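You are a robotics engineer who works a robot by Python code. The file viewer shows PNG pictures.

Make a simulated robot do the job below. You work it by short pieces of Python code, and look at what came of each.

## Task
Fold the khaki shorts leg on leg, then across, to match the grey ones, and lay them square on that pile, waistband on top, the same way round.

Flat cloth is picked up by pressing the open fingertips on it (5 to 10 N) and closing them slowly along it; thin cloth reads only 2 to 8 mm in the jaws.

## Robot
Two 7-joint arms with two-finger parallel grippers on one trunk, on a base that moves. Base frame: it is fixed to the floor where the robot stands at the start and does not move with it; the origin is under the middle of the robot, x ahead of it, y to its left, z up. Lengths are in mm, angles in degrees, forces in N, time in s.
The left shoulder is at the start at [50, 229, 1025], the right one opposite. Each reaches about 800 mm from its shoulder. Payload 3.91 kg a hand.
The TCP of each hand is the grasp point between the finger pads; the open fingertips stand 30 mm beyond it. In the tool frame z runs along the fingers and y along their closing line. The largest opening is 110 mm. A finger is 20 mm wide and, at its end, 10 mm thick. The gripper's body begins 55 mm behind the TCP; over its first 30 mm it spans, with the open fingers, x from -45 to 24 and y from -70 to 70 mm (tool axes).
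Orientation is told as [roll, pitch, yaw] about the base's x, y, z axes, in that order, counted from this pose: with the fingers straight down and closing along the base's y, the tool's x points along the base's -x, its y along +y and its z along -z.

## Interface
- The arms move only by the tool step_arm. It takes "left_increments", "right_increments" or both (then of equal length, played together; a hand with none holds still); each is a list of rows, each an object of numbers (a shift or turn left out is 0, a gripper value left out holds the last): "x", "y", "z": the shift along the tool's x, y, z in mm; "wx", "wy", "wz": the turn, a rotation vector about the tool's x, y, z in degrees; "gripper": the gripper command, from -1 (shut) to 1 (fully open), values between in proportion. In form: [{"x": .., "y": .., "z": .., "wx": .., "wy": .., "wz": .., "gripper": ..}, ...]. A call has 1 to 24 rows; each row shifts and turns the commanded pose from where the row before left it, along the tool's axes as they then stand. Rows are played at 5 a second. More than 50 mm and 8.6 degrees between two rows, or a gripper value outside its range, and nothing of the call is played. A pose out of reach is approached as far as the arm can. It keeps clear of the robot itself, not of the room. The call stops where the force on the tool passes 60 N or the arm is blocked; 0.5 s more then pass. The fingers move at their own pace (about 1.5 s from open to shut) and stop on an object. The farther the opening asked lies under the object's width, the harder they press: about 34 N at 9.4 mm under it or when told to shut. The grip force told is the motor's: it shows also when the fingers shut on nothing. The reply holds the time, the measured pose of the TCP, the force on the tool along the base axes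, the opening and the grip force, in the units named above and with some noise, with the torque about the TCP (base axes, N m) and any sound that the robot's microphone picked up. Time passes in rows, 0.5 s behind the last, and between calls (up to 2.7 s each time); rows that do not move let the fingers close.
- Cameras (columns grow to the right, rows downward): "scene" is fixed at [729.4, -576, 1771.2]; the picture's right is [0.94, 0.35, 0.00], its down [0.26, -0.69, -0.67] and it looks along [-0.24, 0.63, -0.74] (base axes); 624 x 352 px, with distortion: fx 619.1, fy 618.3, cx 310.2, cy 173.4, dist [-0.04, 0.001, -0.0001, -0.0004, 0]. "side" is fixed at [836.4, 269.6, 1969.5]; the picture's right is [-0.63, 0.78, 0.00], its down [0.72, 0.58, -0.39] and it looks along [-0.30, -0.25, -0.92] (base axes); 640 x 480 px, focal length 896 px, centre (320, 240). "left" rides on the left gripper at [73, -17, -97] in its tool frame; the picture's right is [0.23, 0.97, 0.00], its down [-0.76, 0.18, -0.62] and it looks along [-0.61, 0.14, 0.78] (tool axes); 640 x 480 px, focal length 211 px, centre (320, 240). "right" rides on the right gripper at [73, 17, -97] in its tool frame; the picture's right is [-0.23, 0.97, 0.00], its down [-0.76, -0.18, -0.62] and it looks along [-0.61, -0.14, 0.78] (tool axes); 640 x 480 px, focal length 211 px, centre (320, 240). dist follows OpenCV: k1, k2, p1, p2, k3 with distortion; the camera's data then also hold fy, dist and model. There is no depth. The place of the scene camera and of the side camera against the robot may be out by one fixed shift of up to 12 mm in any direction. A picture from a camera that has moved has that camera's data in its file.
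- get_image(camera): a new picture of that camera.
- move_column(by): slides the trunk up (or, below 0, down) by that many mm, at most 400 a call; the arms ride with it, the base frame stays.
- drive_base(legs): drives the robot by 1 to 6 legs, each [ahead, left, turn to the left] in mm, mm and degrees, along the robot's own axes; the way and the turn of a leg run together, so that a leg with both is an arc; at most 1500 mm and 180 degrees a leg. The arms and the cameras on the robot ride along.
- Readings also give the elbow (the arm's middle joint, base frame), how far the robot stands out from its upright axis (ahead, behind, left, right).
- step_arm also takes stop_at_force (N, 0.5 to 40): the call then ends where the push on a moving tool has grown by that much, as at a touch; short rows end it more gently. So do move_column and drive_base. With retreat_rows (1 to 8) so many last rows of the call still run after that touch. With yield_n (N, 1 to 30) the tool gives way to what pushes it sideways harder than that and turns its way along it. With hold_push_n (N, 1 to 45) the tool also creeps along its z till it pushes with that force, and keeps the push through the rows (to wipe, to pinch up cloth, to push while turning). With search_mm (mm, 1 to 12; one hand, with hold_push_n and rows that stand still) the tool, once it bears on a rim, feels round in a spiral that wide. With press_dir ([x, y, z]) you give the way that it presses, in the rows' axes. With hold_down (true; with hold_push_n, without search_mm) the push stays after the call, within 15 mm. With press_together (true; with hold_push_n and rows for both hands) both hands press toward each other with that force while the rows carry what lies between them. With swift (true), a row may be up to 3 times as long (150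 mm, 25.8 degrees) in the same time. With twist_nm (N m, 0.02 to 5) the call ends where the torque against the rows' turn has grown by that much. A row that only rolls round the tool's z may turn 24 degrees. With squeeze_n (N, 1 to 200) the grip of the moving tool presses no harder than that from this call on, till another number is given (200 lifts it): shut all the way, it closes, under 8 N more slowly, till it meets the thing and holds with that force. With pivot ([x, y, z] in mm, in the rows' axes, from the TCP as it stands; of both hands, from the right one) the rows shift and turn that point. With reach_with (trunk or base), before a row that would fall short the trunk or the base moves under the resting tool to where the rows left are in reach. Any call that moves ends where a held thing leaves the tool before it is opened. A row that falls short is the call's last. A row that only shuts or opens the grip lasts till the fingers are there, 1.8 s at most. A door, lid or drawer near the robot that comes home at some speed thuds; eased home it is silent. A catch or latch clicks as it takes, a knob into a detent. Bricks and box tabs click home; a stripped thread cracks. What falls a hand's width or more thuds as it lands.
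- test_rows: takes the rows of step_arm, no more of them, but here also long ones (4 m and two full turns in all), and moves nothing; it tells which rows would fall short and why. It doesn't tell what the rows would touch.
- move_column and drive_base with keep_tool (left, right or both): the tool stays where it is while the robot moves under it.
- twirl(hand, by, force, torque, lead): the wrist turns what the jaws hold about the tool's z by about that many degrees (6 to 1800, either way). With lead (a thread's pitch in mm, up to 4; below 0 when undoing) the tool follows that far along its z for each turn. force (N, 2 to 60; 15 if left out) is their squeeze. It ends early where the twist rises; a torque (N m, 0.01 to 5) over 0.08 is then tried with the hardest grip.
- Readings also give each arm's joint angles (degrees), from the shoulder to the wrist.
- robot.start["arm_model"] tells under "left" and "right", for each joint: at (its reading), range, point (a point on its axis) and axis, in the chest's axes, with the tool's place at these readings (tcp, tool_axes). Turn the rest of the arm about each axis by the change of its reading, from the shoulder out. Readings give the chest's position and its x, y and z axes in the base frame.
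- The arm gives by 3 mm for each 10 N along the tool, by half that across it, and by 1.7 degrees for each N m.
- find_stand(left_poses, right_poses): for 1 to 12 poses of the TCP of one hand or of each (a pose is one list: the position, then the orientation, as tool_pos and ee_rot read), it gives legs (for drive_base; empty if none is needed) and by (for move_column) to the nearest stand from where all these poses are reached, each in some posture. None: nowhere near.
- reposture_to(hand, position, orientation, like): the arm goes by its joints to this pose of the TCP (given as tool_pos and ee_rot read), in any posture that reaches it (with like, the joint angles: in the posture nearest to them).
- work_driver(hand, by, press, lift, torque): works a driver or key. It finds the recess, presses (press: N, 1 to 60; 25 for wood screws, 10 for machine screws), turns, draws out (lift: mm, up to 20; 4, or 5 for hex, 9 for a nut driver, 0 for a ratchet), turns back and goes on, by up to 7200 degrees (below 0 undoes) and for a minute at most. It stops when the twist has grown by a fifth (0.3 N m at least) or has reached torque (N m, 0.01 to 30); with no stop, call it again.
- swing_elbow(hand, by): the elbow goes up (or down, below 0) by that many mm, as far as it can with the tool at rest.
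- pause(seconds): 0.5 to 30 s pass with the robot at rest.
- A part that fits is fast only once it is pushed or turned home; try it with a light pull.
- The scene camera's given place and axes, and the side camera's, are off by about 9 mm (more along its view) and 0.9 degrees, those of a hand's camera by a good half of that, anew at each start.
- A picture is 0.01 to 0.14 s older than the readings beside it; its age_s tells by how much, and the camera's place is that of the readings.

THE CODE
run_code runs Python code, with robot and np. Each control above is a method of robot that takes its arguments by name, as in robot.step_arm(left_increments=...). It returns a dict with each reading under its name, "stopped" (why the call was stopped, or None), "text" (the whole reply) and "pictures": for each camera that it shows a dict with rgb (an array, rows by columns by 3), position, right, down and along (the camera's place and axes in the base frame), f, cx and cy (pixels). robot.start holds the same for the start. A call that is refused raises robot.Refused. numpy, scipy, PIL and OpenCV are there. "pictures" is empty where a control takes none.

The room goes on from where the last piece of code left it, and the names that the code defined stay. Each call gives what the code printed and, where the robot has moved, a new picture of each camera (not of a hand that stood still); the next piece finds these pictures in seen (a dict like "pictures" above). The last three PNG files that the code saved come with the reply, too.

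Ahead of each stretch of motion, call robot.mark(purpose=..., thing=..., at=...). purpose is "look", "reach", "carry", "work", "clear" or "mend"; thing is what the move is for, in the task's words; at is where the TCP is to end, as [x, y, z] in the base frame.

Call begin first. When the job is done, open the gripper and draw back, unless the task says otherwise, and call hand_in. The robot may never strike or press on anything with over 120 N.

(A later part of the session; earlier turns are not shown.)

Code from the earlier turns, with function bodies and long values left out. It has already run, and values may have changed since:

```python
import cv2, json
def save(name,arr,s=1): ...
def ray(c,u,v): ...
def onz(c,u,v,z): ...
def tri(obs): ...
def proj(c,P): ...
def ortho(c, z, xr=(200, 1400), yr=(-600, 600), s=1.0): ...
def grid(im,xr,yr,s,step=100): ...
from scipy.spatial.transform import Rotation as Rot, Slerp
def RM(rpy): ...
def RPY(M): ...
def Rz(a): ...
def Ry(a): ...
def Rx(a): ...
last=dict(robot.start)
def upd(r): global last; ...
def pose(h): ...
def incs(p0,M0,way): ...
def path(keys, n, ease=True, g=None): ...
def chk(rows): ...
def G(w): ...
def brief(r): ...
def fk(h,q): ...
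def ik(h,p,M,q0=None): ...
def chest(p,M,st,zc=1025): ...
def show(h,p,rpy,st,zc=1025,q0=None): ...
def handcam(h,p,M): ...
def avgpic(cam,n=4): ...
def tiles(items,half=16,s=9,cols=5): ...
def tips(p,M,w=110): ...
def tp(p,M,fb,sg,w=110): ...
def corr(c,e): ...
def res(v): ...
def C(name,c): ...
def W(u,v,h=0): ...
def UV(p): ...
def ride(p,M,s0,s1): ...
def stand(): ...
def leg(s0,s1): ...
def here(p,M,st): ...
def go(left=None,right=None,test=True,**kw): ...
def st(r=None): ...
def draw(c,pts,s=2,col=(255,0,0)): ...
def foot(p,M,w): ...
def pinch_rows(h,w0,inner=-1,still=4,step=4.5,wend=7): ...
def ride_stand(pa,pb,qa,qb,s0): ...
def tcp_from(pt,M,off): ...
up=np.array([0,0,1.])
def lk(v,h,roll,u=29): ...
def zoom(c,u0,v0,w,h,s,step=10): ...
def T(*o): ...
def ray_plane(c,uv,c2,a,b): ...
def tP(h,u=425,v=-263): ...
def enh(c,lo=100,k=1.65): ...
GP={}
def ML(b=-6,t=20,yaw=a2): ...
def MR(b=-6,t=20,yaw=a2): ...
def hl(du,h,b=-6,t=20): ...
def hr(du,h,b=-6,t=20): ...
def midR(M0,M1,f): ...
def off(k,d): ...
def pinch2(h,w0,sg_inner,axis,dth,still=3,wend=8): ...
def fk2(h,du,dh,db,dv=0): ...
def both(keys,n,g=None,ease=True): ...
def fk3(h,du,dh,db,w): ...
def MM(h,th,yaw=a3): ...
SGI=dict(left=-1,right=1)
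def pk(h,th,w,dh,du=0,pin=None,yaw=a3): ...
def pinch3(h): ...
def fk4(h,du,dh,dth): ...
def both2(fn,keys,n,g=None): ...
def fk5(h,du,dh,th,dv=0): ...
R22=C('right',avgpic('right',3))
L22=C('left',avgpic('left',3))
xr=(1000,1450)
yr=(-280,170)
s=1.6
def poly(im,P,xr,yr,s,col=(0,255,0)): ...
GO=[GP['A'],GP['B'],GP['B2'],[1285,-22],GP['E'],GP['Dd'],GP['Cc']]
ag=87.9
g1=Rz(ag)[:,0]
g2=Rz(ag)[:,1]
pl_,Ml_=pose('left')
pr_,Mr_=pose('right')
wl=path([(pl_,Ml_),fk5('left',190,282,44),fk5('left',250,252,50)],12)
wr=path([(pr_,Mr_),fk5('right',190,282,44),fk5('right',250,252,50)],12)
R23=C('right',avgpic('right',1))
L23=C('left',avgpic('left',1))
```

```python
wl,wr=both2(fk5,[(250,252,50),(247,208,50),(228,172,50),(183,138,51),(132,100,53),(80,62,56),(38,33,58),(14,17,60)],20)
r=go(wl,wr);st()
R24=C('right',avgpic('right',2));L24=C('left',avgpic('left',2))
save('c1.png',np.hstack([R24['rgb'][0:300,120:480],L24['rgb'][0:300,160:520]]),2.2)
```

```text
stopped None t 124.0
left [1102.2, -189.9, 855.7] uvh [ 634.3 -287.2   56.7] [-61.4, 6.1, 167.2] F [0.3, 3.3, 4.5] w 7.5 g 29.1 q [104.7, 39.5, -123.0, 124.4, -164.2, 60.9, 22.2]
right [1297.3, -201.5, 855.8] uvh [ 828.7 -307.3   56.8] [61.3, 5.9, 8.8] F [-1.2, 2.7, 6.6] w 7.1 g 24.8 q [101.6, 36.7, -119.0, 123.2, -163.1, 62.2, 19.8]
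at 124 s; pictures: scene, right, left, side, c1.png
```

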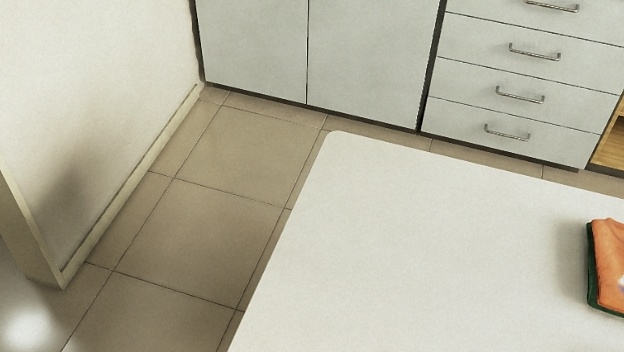

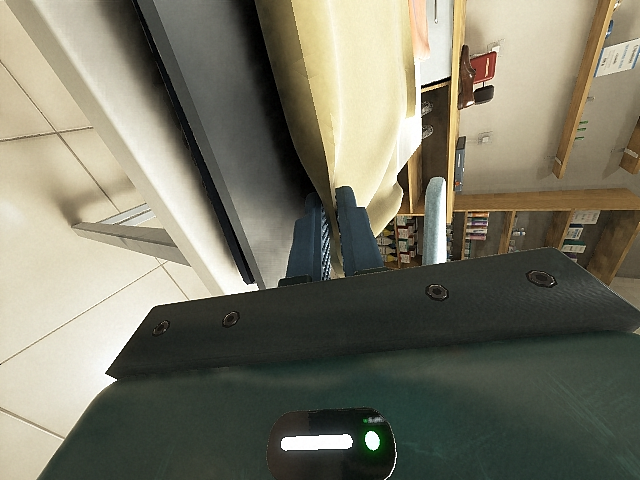

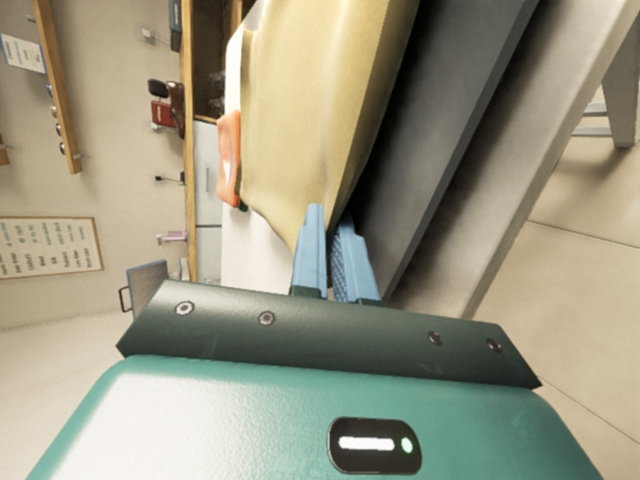

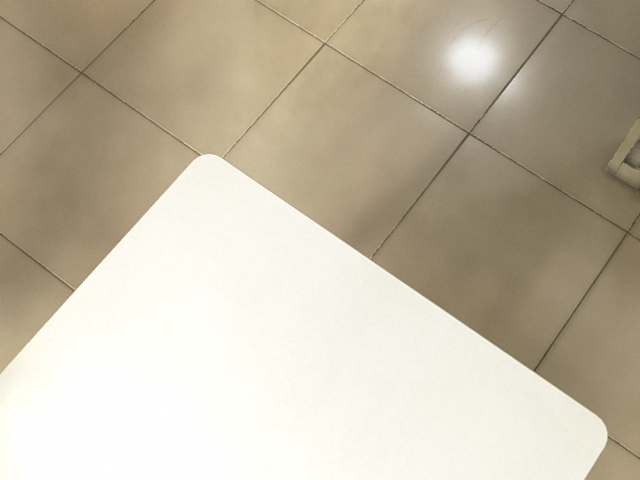

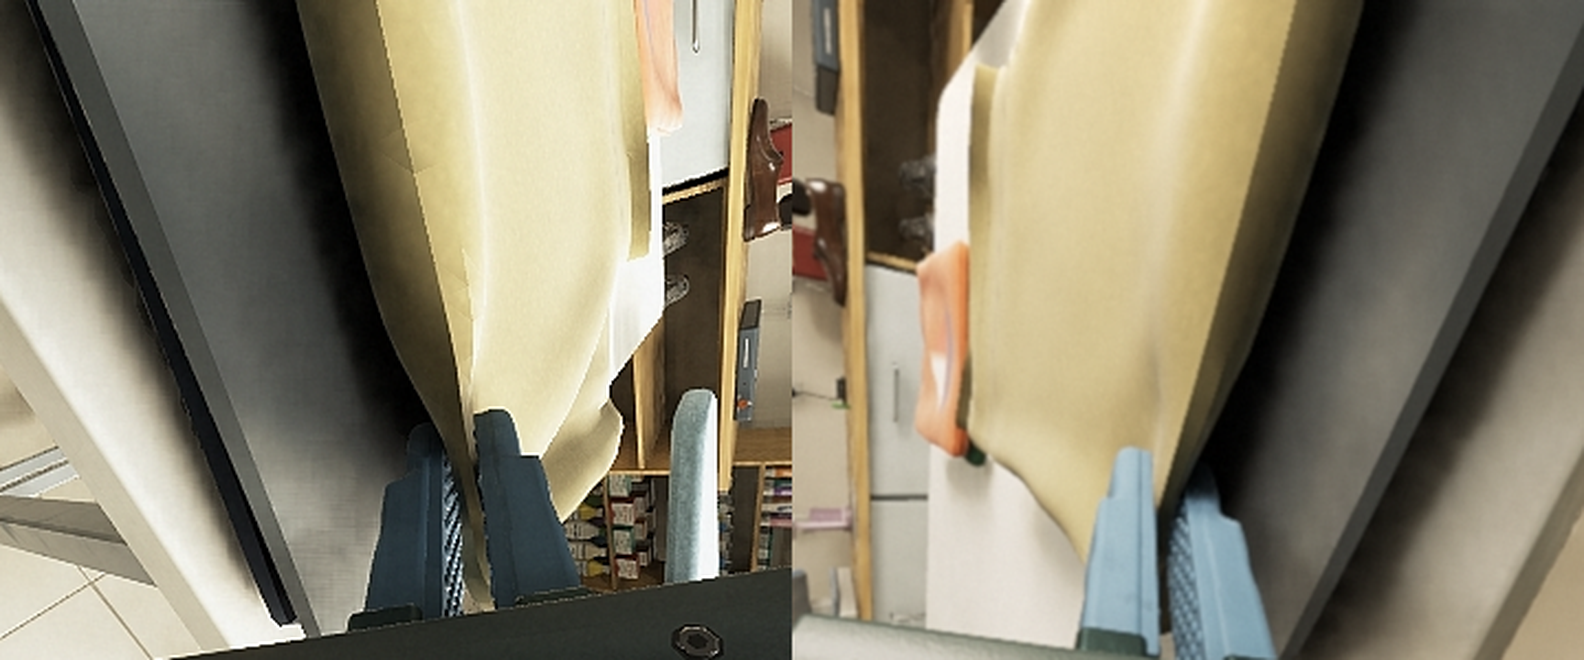

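```python
save('c1.png',np.hstack([zoom(R24,370,60,70,200,6),zoom(L24,210,0,90,200,6)]))
print('waist outer corner',tri([(R24,414.5,116.5),(L24,244,30)]))
print('grey fold edge R',[onz(R24,*uv,823).round() for uv in[(153,0),(210,150),(262,280)]],'L',[onz(L24,*uv,823).round() for uv in[(521,0),(450,150),(388,290)]])
print('dark edge R',[onz(R24,*uv,800).round() for uv in[(130,0),(190,150),(245,282)]],'table edge',[onz(R24,*uv,799).round() for uv in[(22,0),(130,150),(220,280)]],[onz(L24,*uv,799).round() for uv in[(612,0),(470,260)]])
print([ (pose(h)[0]+pose(h)[1]@[0,0,30]).round() for h in('left','right')],R24['position'],L24['position'])
```

```text
waist outer corner (array([1265.28911175,   74.66039631,  844.32663258]), [1.1, 1.1])
grey fold edge R [array([1199., -227.,  823.]), array([1246., -231.,  823.]), array([1314., -234.,  823.])] L [array([1215., -222.,  823.]), array([1166., -219.,  823.]), array([1085., -216.,  823.])]
dark edge R [array([1188., -221.,  800.]), array([1243., -226.,  800.]), array([1323., -232.,  800.])] table edge [array([1194., -253.,  799.]), array([1238., -249.,  799.]), array([1311., -245.,  799.])] [array([1221., -239.,  799.]), array([1117., -240.,  799.])]
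[array([1110., -165.,  841.]), array([1292., -176.,  841.])] [1249.42938399 -288.26112764  914.2501753 ] [1154.90318244 -274.92876233  927.9054088 ]
at 124 s; pictures: c1.png
```

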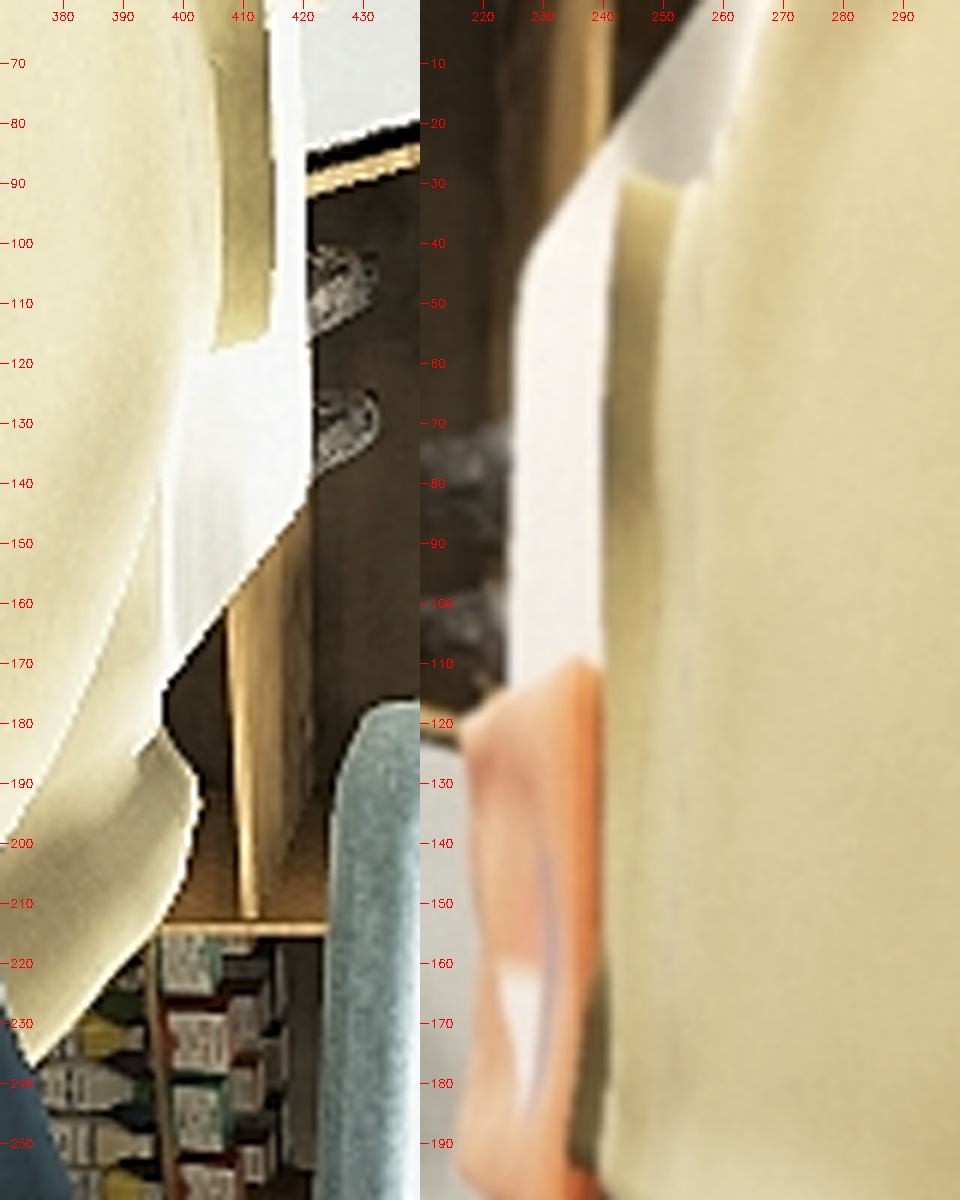

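```python
wl,wr=both2(fk5,[(15,18.5,60),(10,23,58),(-5,23,55),(-11,21.5,54)],6)
r=go(wl,wr);st()
R25=C('right',avgpic('right',2));L25=C('left',avgpic('left',2))
save('c1.png',np.hstack([R25['rgb'][0:300,120:480],L25['rgb'][0:300,160:520]]),2.2)
print([ (pose(h)[0]+pose(h)[1]@[0,0,30]).round() for h in('left','right')])
```

```text
stopped None t 125.9
left [1101.1, -215.3, 858.8] uvh [ 632.1 -312.6   59.8] [-54.6, 7.4, 167.8] F [1.6, 2.6, 2.0] w 7.5 g 28.9 q [109.3, 40.3, -123.3, 128.3, -153.3, 59.7, 19.9]
right [1297.5, -225.8, 858.5] uvh [ 827.8 -331.6   59.5] [54.8, 6.7, 8.1] F [-2.9, 3.6, 4.3] w 7.5 g 25.5 q [106.0, 37.4, -119.3, 127.0, -152.7, 61.8, 17.8]
[array([1108., -192.,  842.]), array([1292., -202.,  841.])]
at 126 s; pictures: scene, right, left, side, c1.png
```

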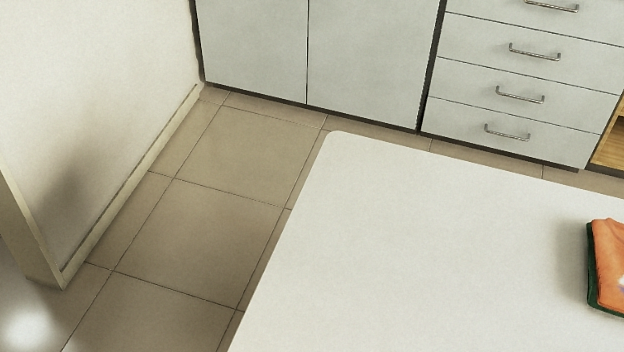

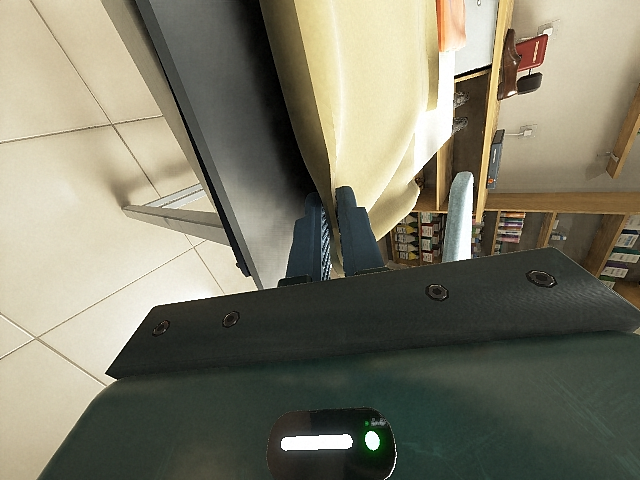

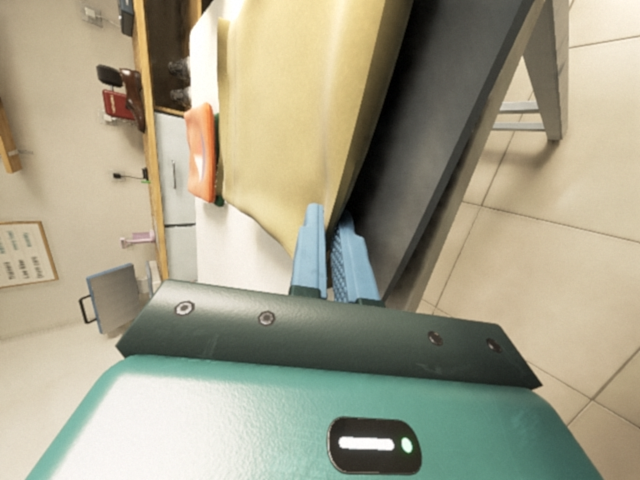

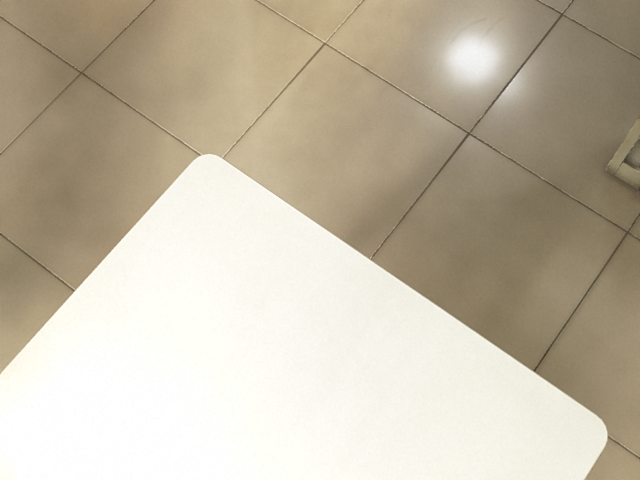

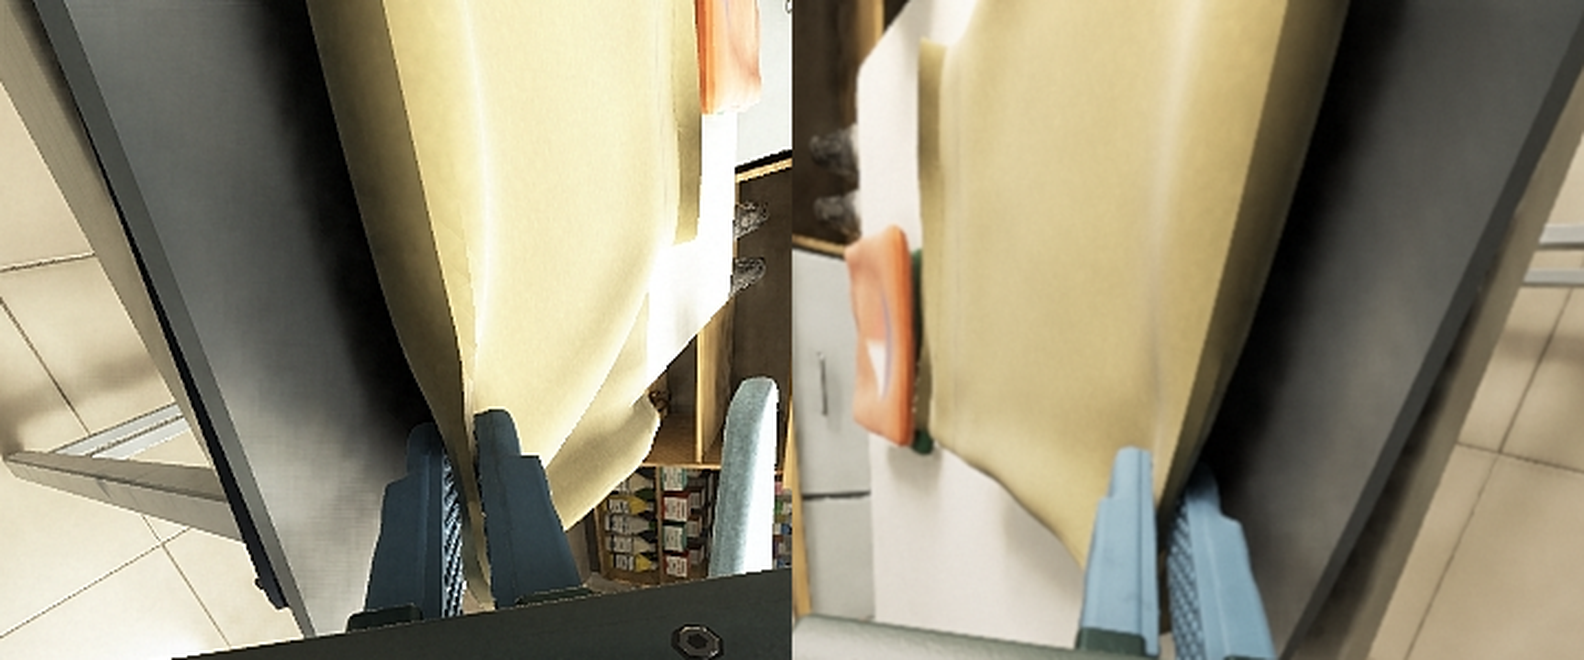

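```python
print('grey fold edge R',[onz(R25,*uv,823).round() for uv in[(153,0),(210,150),(262,280)]],'L',[onz(L25,*uv,823).round() for uv in[(528,0),(455,150),(388,290)]])
print('dark edge R',[onz(R25,*uv,800).round() for uv in[(160,65),(200,165),(243,270)]],'table edge',[onz(R25,*uv,799).round() for uv in[(135,0),(200,165)]])
print(R25['position'],L25['position'])
save('c1.png',np.hstack([zoom(R25,100,0,200,300,3,20),zoom(L25,370,0,200,300,3,20)]))
```

```text
grey fold edge R [array([1197., -252.,  823.]), array([1246., -256.,  823.]), array([1320., -259.,  823.])] L [array([1217., -251.,  823.]), array([1165., -248.,  823.]), array([1080., -243.,  823.])]
dark edge R [array([1208., -250.,  800.]), array([1251., -253.,  800.]), array([1319., -258.,  800.])] table edge [array([1185., -248.,  799.]), array([1251., -253.,  799.])]
[1249.66960451 -305.5437384   926.71135872] [1153.82760651 -291.36658727  940.81642544]
at 126 s; pictures: c1.png
```

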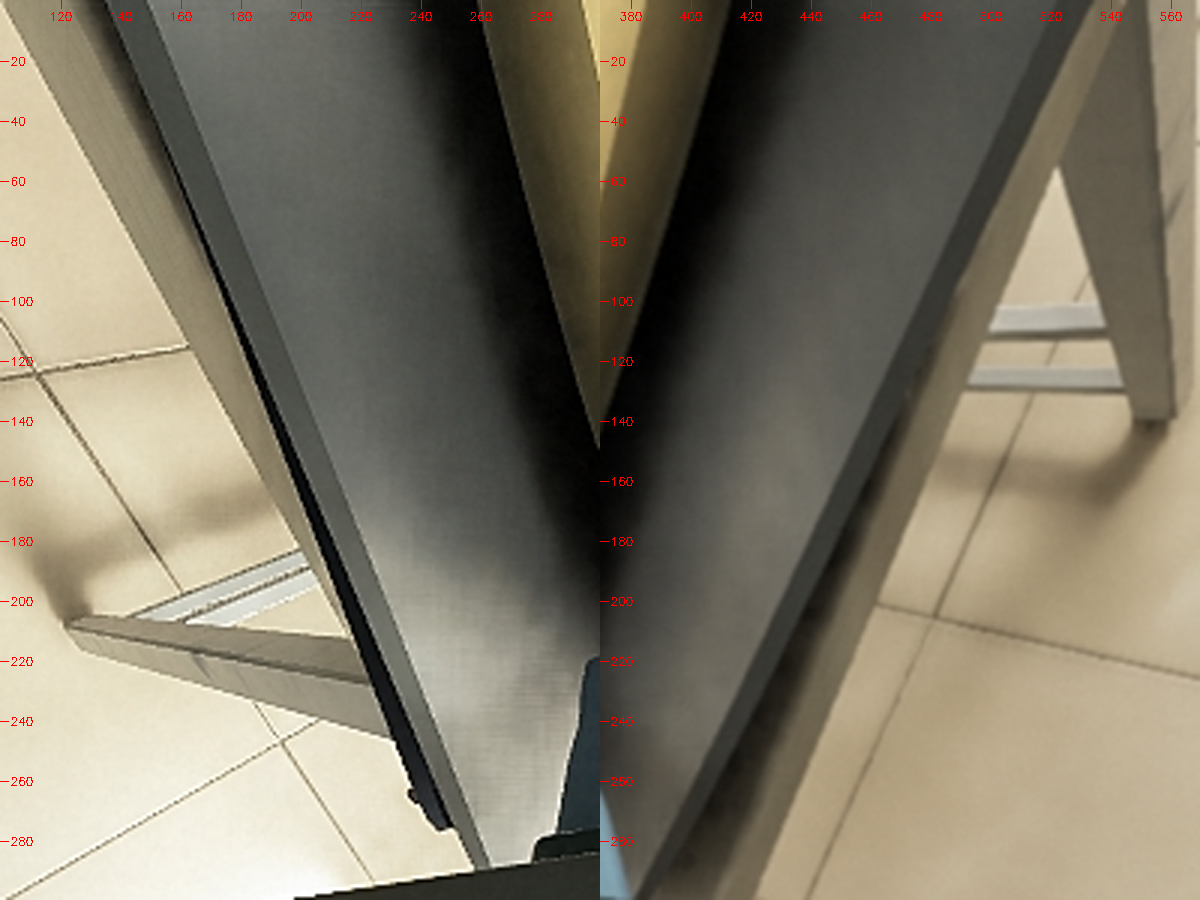

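```python
def rel(h,ds,g=None):
    p,M=pose(h);return [(p+np.array(d,float),M,g) for d in ds]
ds=[g1*d-up*0.7 for d in(3,9,15,21,26,28.5)]
robot.mark(purpose='mend',thing='slide the grey pile back to its place',at=(pose('right')[0]+ds[-1]).tolist())
r=go(rel('left',ds),rel('right',ds),stop_at_force=20);st()
R26=C('right',avgpic('right',1));L26=C('left',avgpic('left',1))
save('c1.png',np.hstack([zoom(R26,100,0,200,300,3,20),zoom(L26,370,0,200,300,3,20)]))
def greyedge(Rc_,Lc_):
    xr=(1050,1380);yr=(-290,-170);s=3
    return np.hstack([grid(ortho(c,823,xr,yr,s),xr,yr,s,20) for c in (Lc_,Rc_)])
save('o1.png',np.hstack([greyedge(R24,L24),greyedge(R26,L26)]))
```

```text
stopped None t 127.7
left [1102.6, -189.6, 858.4] uvh [ 634.7 -287.    59.4] [-54.4, 7.4, 167.7] F [-0.1, -2.9, 4.0] w 7.5 g 29.8 q [108.7, 39.3, -122.7, 122.7, -151.5, 55.6, 17.2]
right [1298.7, -200.3, 858.4] uvh [ 830.1 -306.2   59.4] [54.5, 6.7, 8.0] F [-1.1, -2.6, 5.6] w 7.5 g 24.6 q [105.5, 36.5, -118.7, 121.4, -150.7, 57.8, 14.9]
at 128 s; pictures: scene, right, left, side, c1.png, o1.png
```

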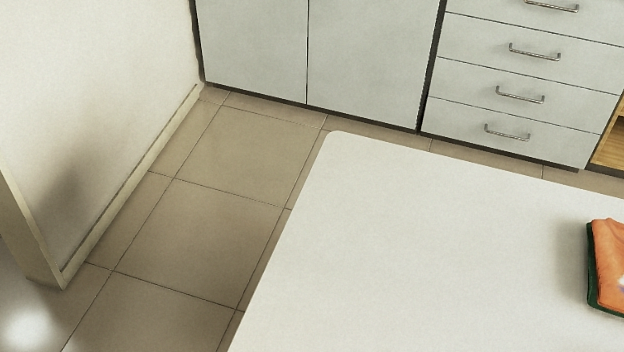

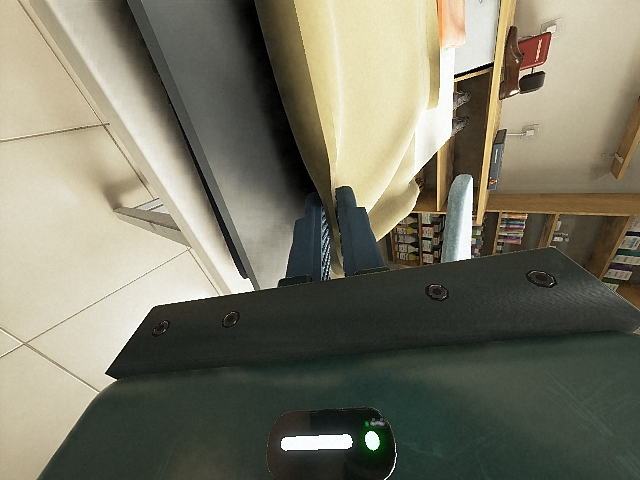

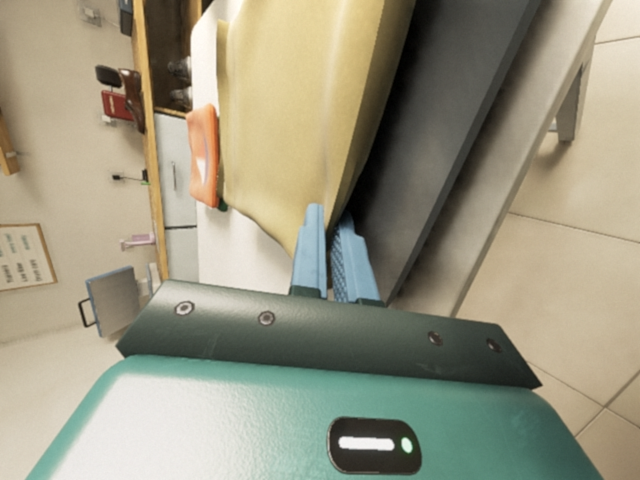

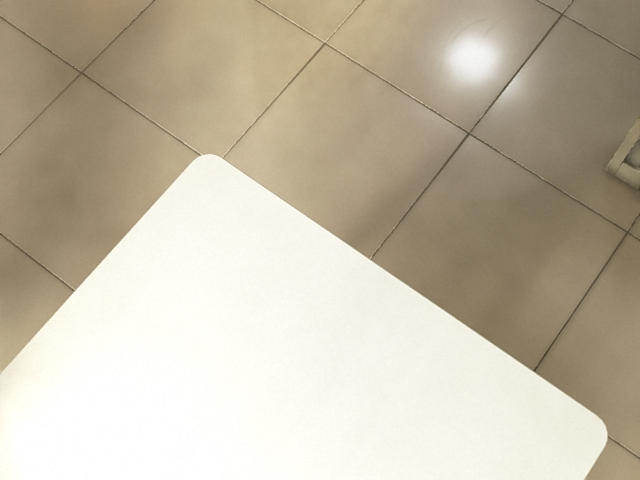

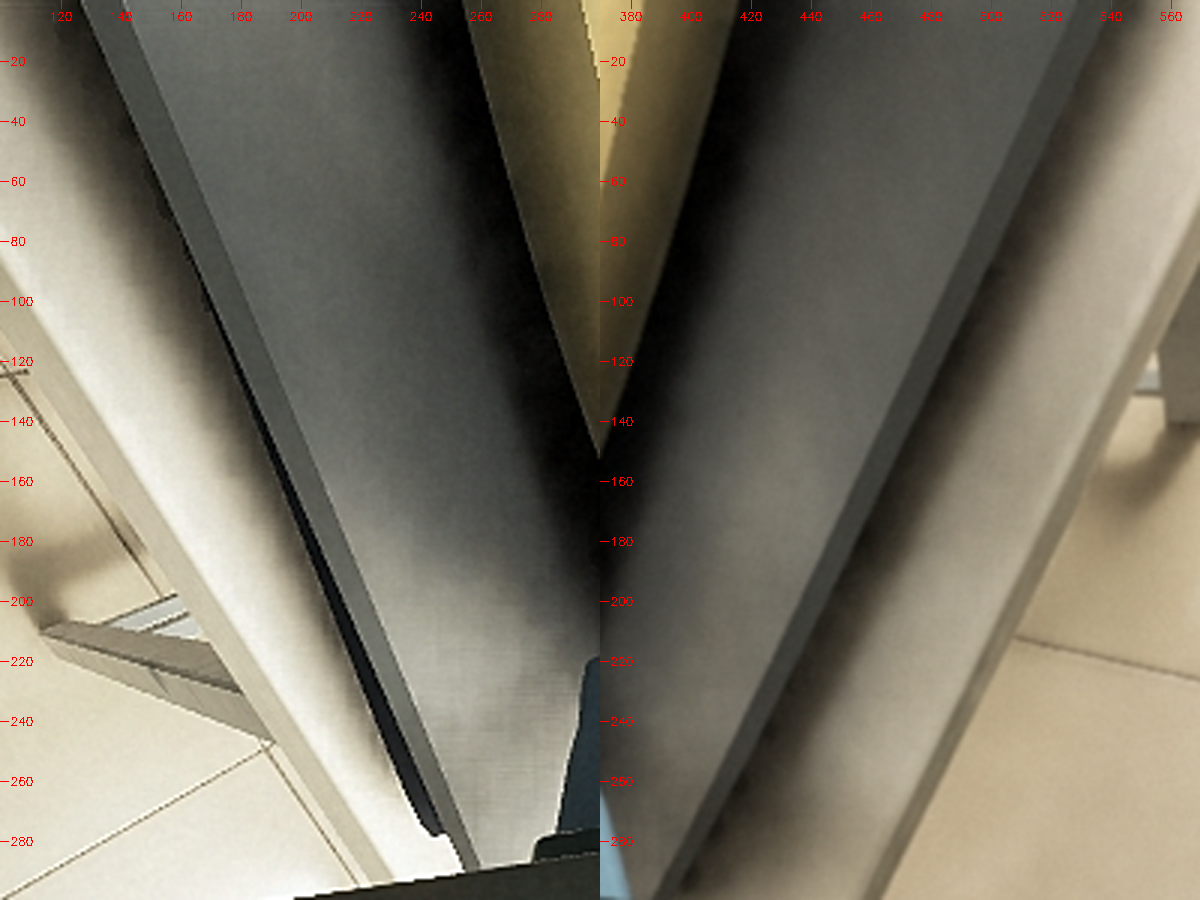

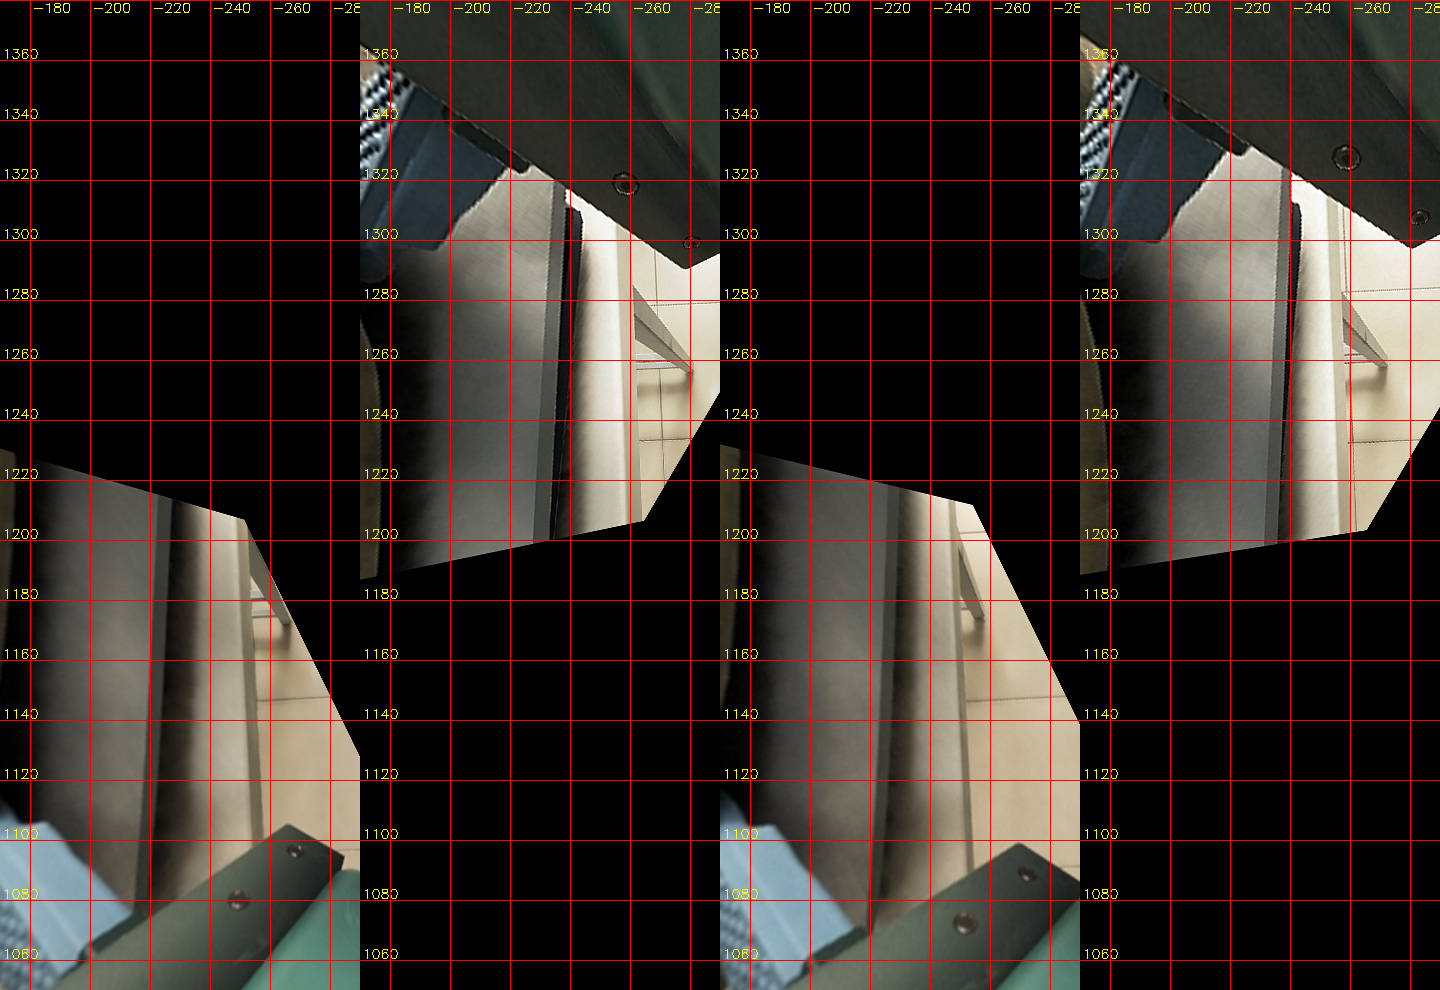

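```python
ds=[g1*3,g1*5,g1*5+up*5,g1*4+up*12,g1*1+up*15]
robot.mark(purpose='carry',thing='folded khaki shorts onto the grey pile',at=(pose('right')[0]-25*g1+up*6).tolist())
r=go(rel('left',ds),rel('right',ds));st()
if max(last['left_force'][2],last['right_force'][2])<0.6:
    ds=[-g1*d for d in(4,11,18,24,27)]
    r=go(rel('left',ds),rel('right',ds));st()
R27=C('right',avgpic('right',1));L27=C('left',avgpic('left',1))
save('o1.png',greyedge(R27,L27))
print([ (pose(h)[0]+pose(h)[1]@[0,0,30]).round() for h in('left','right')])
```

```text
stopped None t 129.8
left [1102.0, -186.1, 871.4] uvh [ 634.2 -283.4   72.4] [-54.3, 7.4, 167.9] F [1.0, 0.7, -0.6] w 7.5 g 29.5 q [111.2, 39.2, -122.9, 122.6, -148.8, 54.9, 16.3]
right [1298.6, -196.9, 871.6] uvh [ 830.2 -302.8   72.6] [54.4, 6.7, 8.0] F [-1.8, 1.2, 0.4] w 7.5 g 25.5 q [107.1, 36.8, -117.8, 121.3, -148.0, 57.6, 13.3]
stopped None t 131.1
left [1101.7, -213.3, 870.9] uvh [ 632.8 -310.6   71.9] [-54.3, 7.4, 167.8] F [0.9, 0.6, -0.4] w 7.5 g 29.0 q [111.1, 40.6, -122.4, 128.2, -150.1, 59.2, 18.2]
right [1298.4, -223.7, 872.0] uvh [ 828.8 -329.6   73. ] [54.4, 6.7, 8.0] F [-1.7, 1.3, 0.7] w 7.5 g 25.2 q [108.3, 37.7, -118.6, 127.0, -149.2, 61.2, 16.2]
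[array([1109., -190.,  854.]), array([1293., -200.,  855.])]
at 131 s; pictures: scene, right, left, side, o1.png
```

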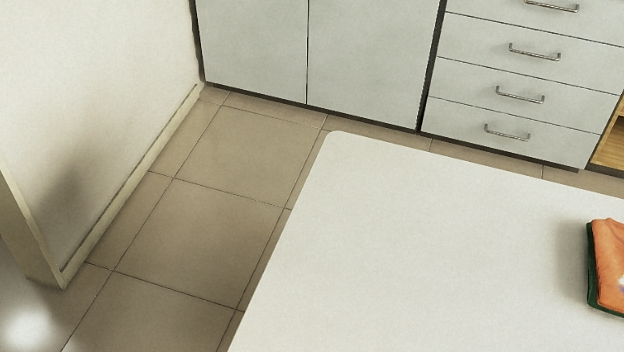

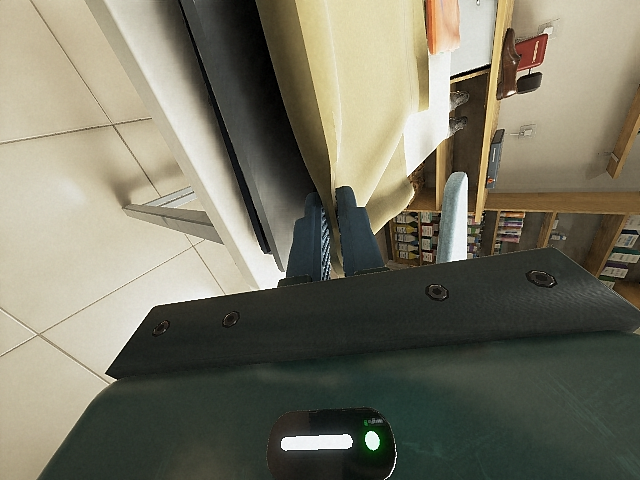

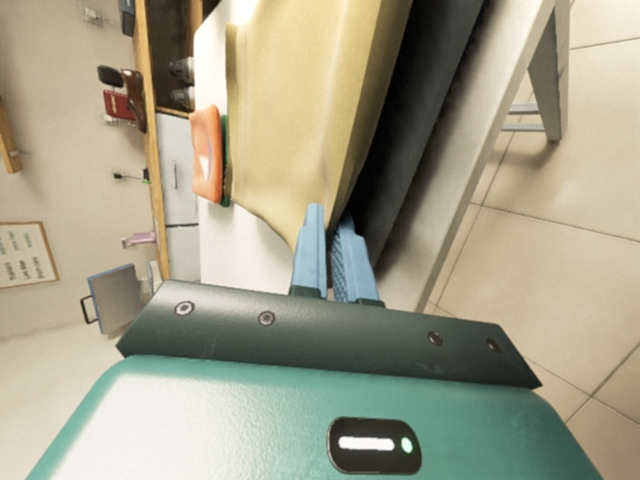

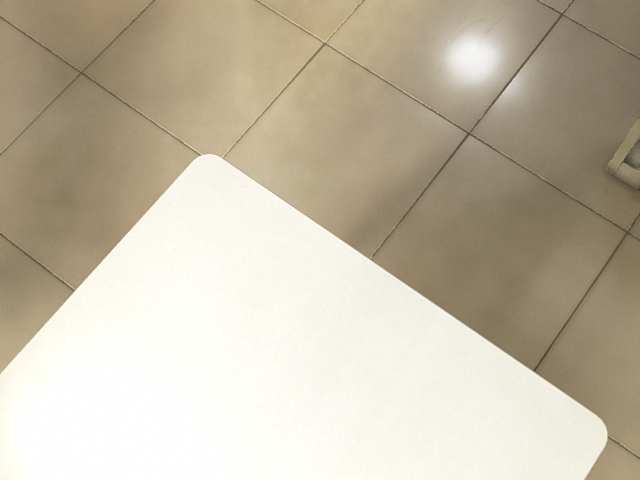

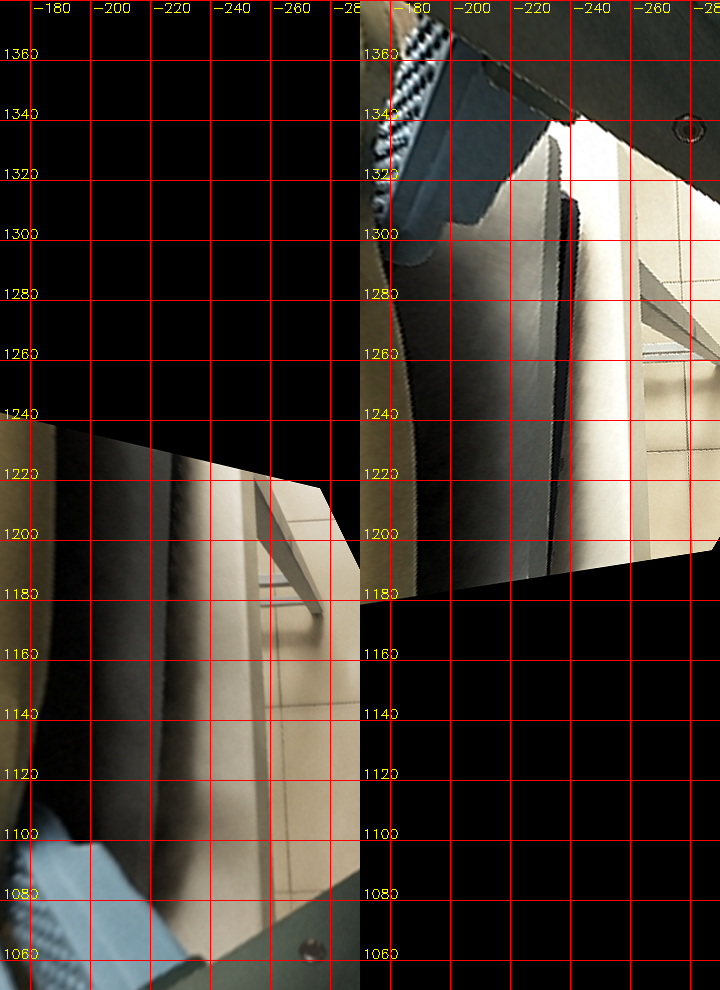

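```python
G2={h:pose(h) for h in('left','right')}
LOW={h:G2[h][0]+G2[h][1]@np.array([0,-SGI[h]*7.5/2,30]) for h in G2};print(LOW)
def fk6(h,du,dh,dth,w,g='w'):
    N=Rot.from_rotvec(g2*np.radians(-dth)).as_matrix()@G2[h][1]
    return (tcp_from(LOW[h]+du*g1+dh*up,N,[0,-SGI[h]*w/2,30]),N,G(w) if g=='w' else g)
ks=[(-2,-3,0,7.5,None),(-4,-6,0,7.5,None),(-5,-7,0,7.5,None),(-5,-7,0,18),(-5,-7,0,30),(-5,-7,0,42),(-5,-7,0,46),(-12,-7,-1,46),(-24,-7,-3,46),(-38,-7,-5,46),(-52,-6,-8,46),(-64,4,-11,46),(-72,28,-15,50),(-74,62,-20,56),(-70,102,-25,62),(-62,140,-30,68),(-52,170,-35,72),(-46,185,-38,72)]
wl=[fk6('left',*k) for k in ks];wr=[fk6('right',*k) for k in ks]
robot.mark(purpose='clear',thing='folded khaki shorts',at=wr[-1][0].tolist())
r=go(wl,wr);st()
R28=C('right',avgpic('right',2));L28=C('left',avgpic('left',2))
xr=(1000,1420);yr=(-280,170);s=1.6
GO=[[1068,57],[1258,47],[1259,7],[1285,-25],[1355,-27],[1336,-228],[1060,-211]]
save('o1.png',np.hstack([poly(grid(ortho(c,835,xr,yr,s),xr,yr,s,50),GO,xr,yr,s) for c in (L28,R28)]))
```

```text
{'left': array([1108.97313396, -192.18592478,  850.51962095]), 'right': array([1292.93900227, -202.03916049,  851.62727226])}
stopped None t 135.8
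left [1102.0, -209.9, 1072.9] uvh [ 633.2 -307.2  273.9] [-15.8, 11.9, 174.7] F [0.0, 0.1, 0.0] w 71.7 g 0.1 q [131.2, 32.8, -105.7, 89.8, -61.5, 79.3, -35.9]
right [1297.8, -222.1, 1074.2] uvh [ 828.3 -327.9  275.2] [16.2, 11.4, 1.7] F [-0.5, 0.2, 0.2] w 71.7 g 0.0 q [127.1, 30.4, -99.4, 88.9, -65.0, 81.9, -34.4]
at 136 s; pictures: scene, right, left, side, o1.png
```

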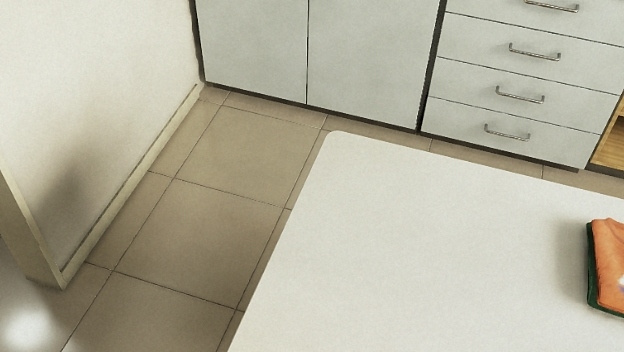

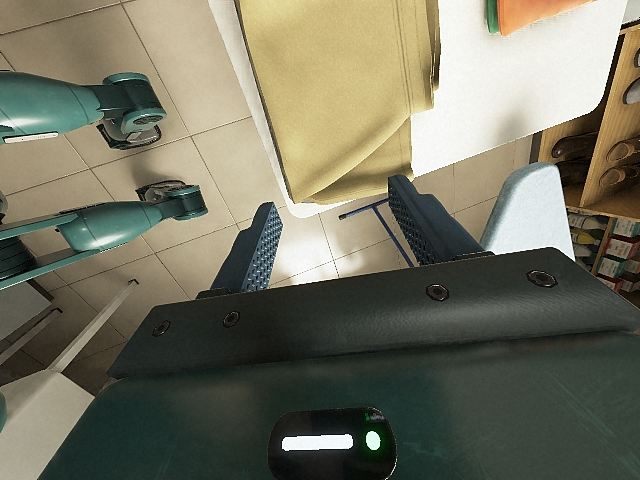

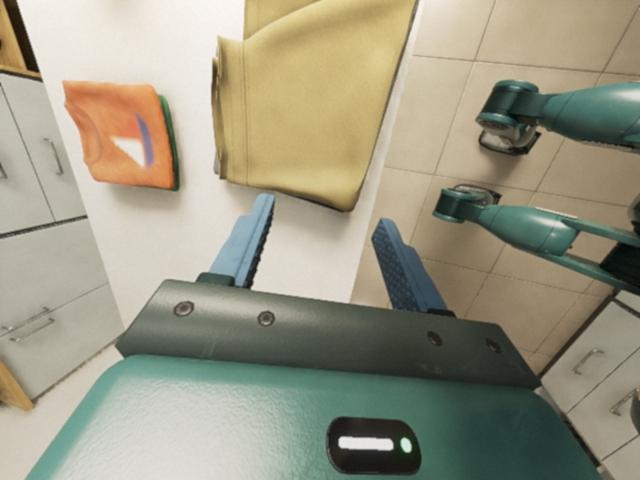

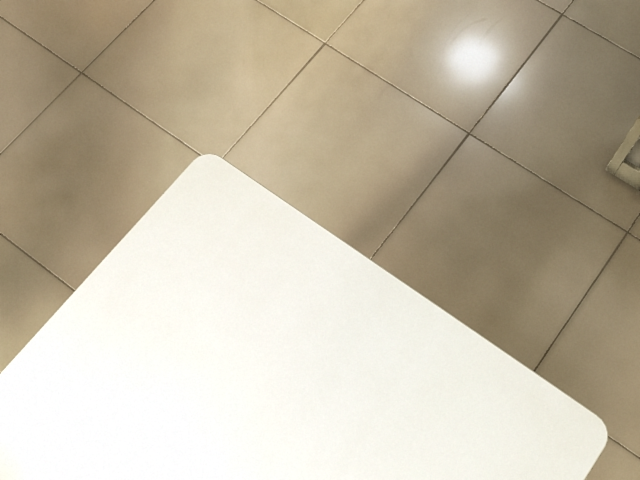

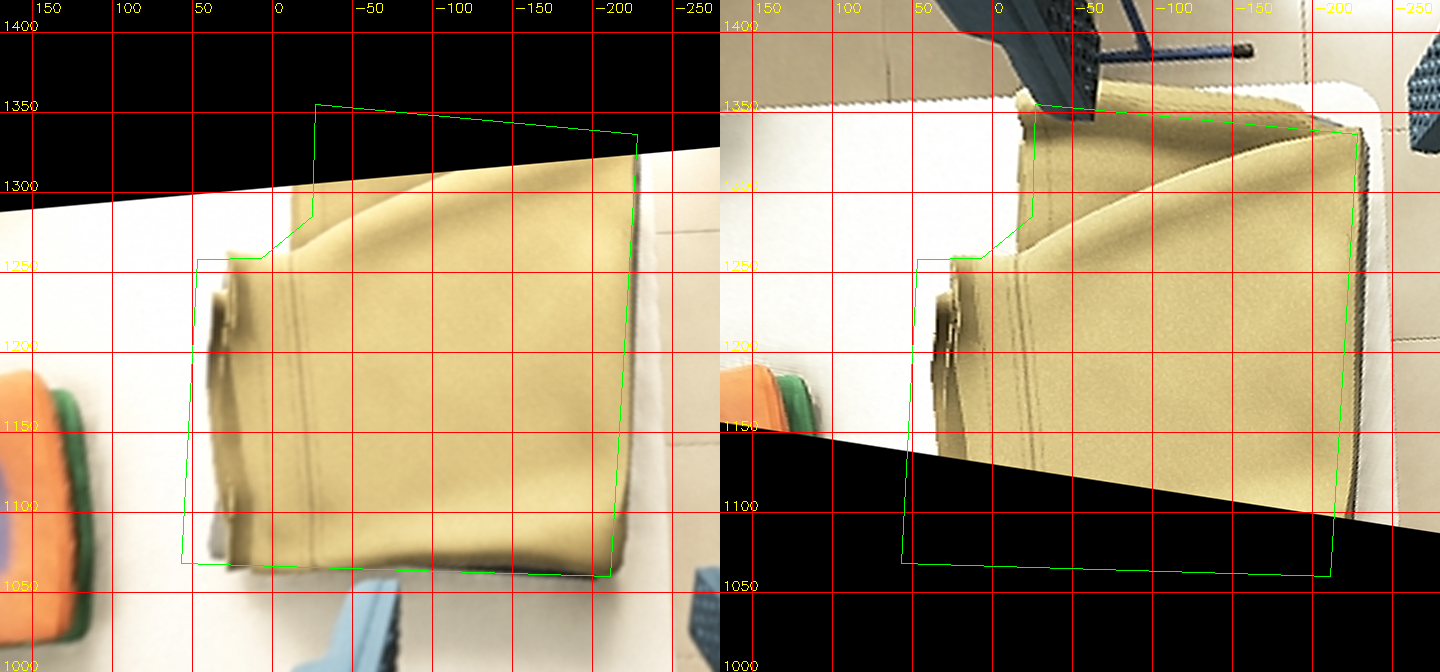

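```python
save('c1.png',zoom(L28,190,0,250,230,5,20))
save('c2.png',zoom(R28,215,0,250,230,5,20))
print('waist outer',tri([(L28,218,36.5),(R28,433,108)]))
print('seam outer',tri([(L28,243,41),(R28,411,114)]))
print('hem meets',onz(L28,244,5,835),onz(R28,412,150,835))
```

```text
waist outer (array([1260.61731005,   22.85214447,  839.69658726]), [0.8, 0.8])
seam outer (array([1260.19587783,  -14.86199789,  839.18608071]), [0.9, 0.9])
hem meets [1298.86580225  -11.41238654  835.        ] [1313.45166443  -14.7218952   835.        ]
at 136 s; pictures: c1.png, c2.png
```

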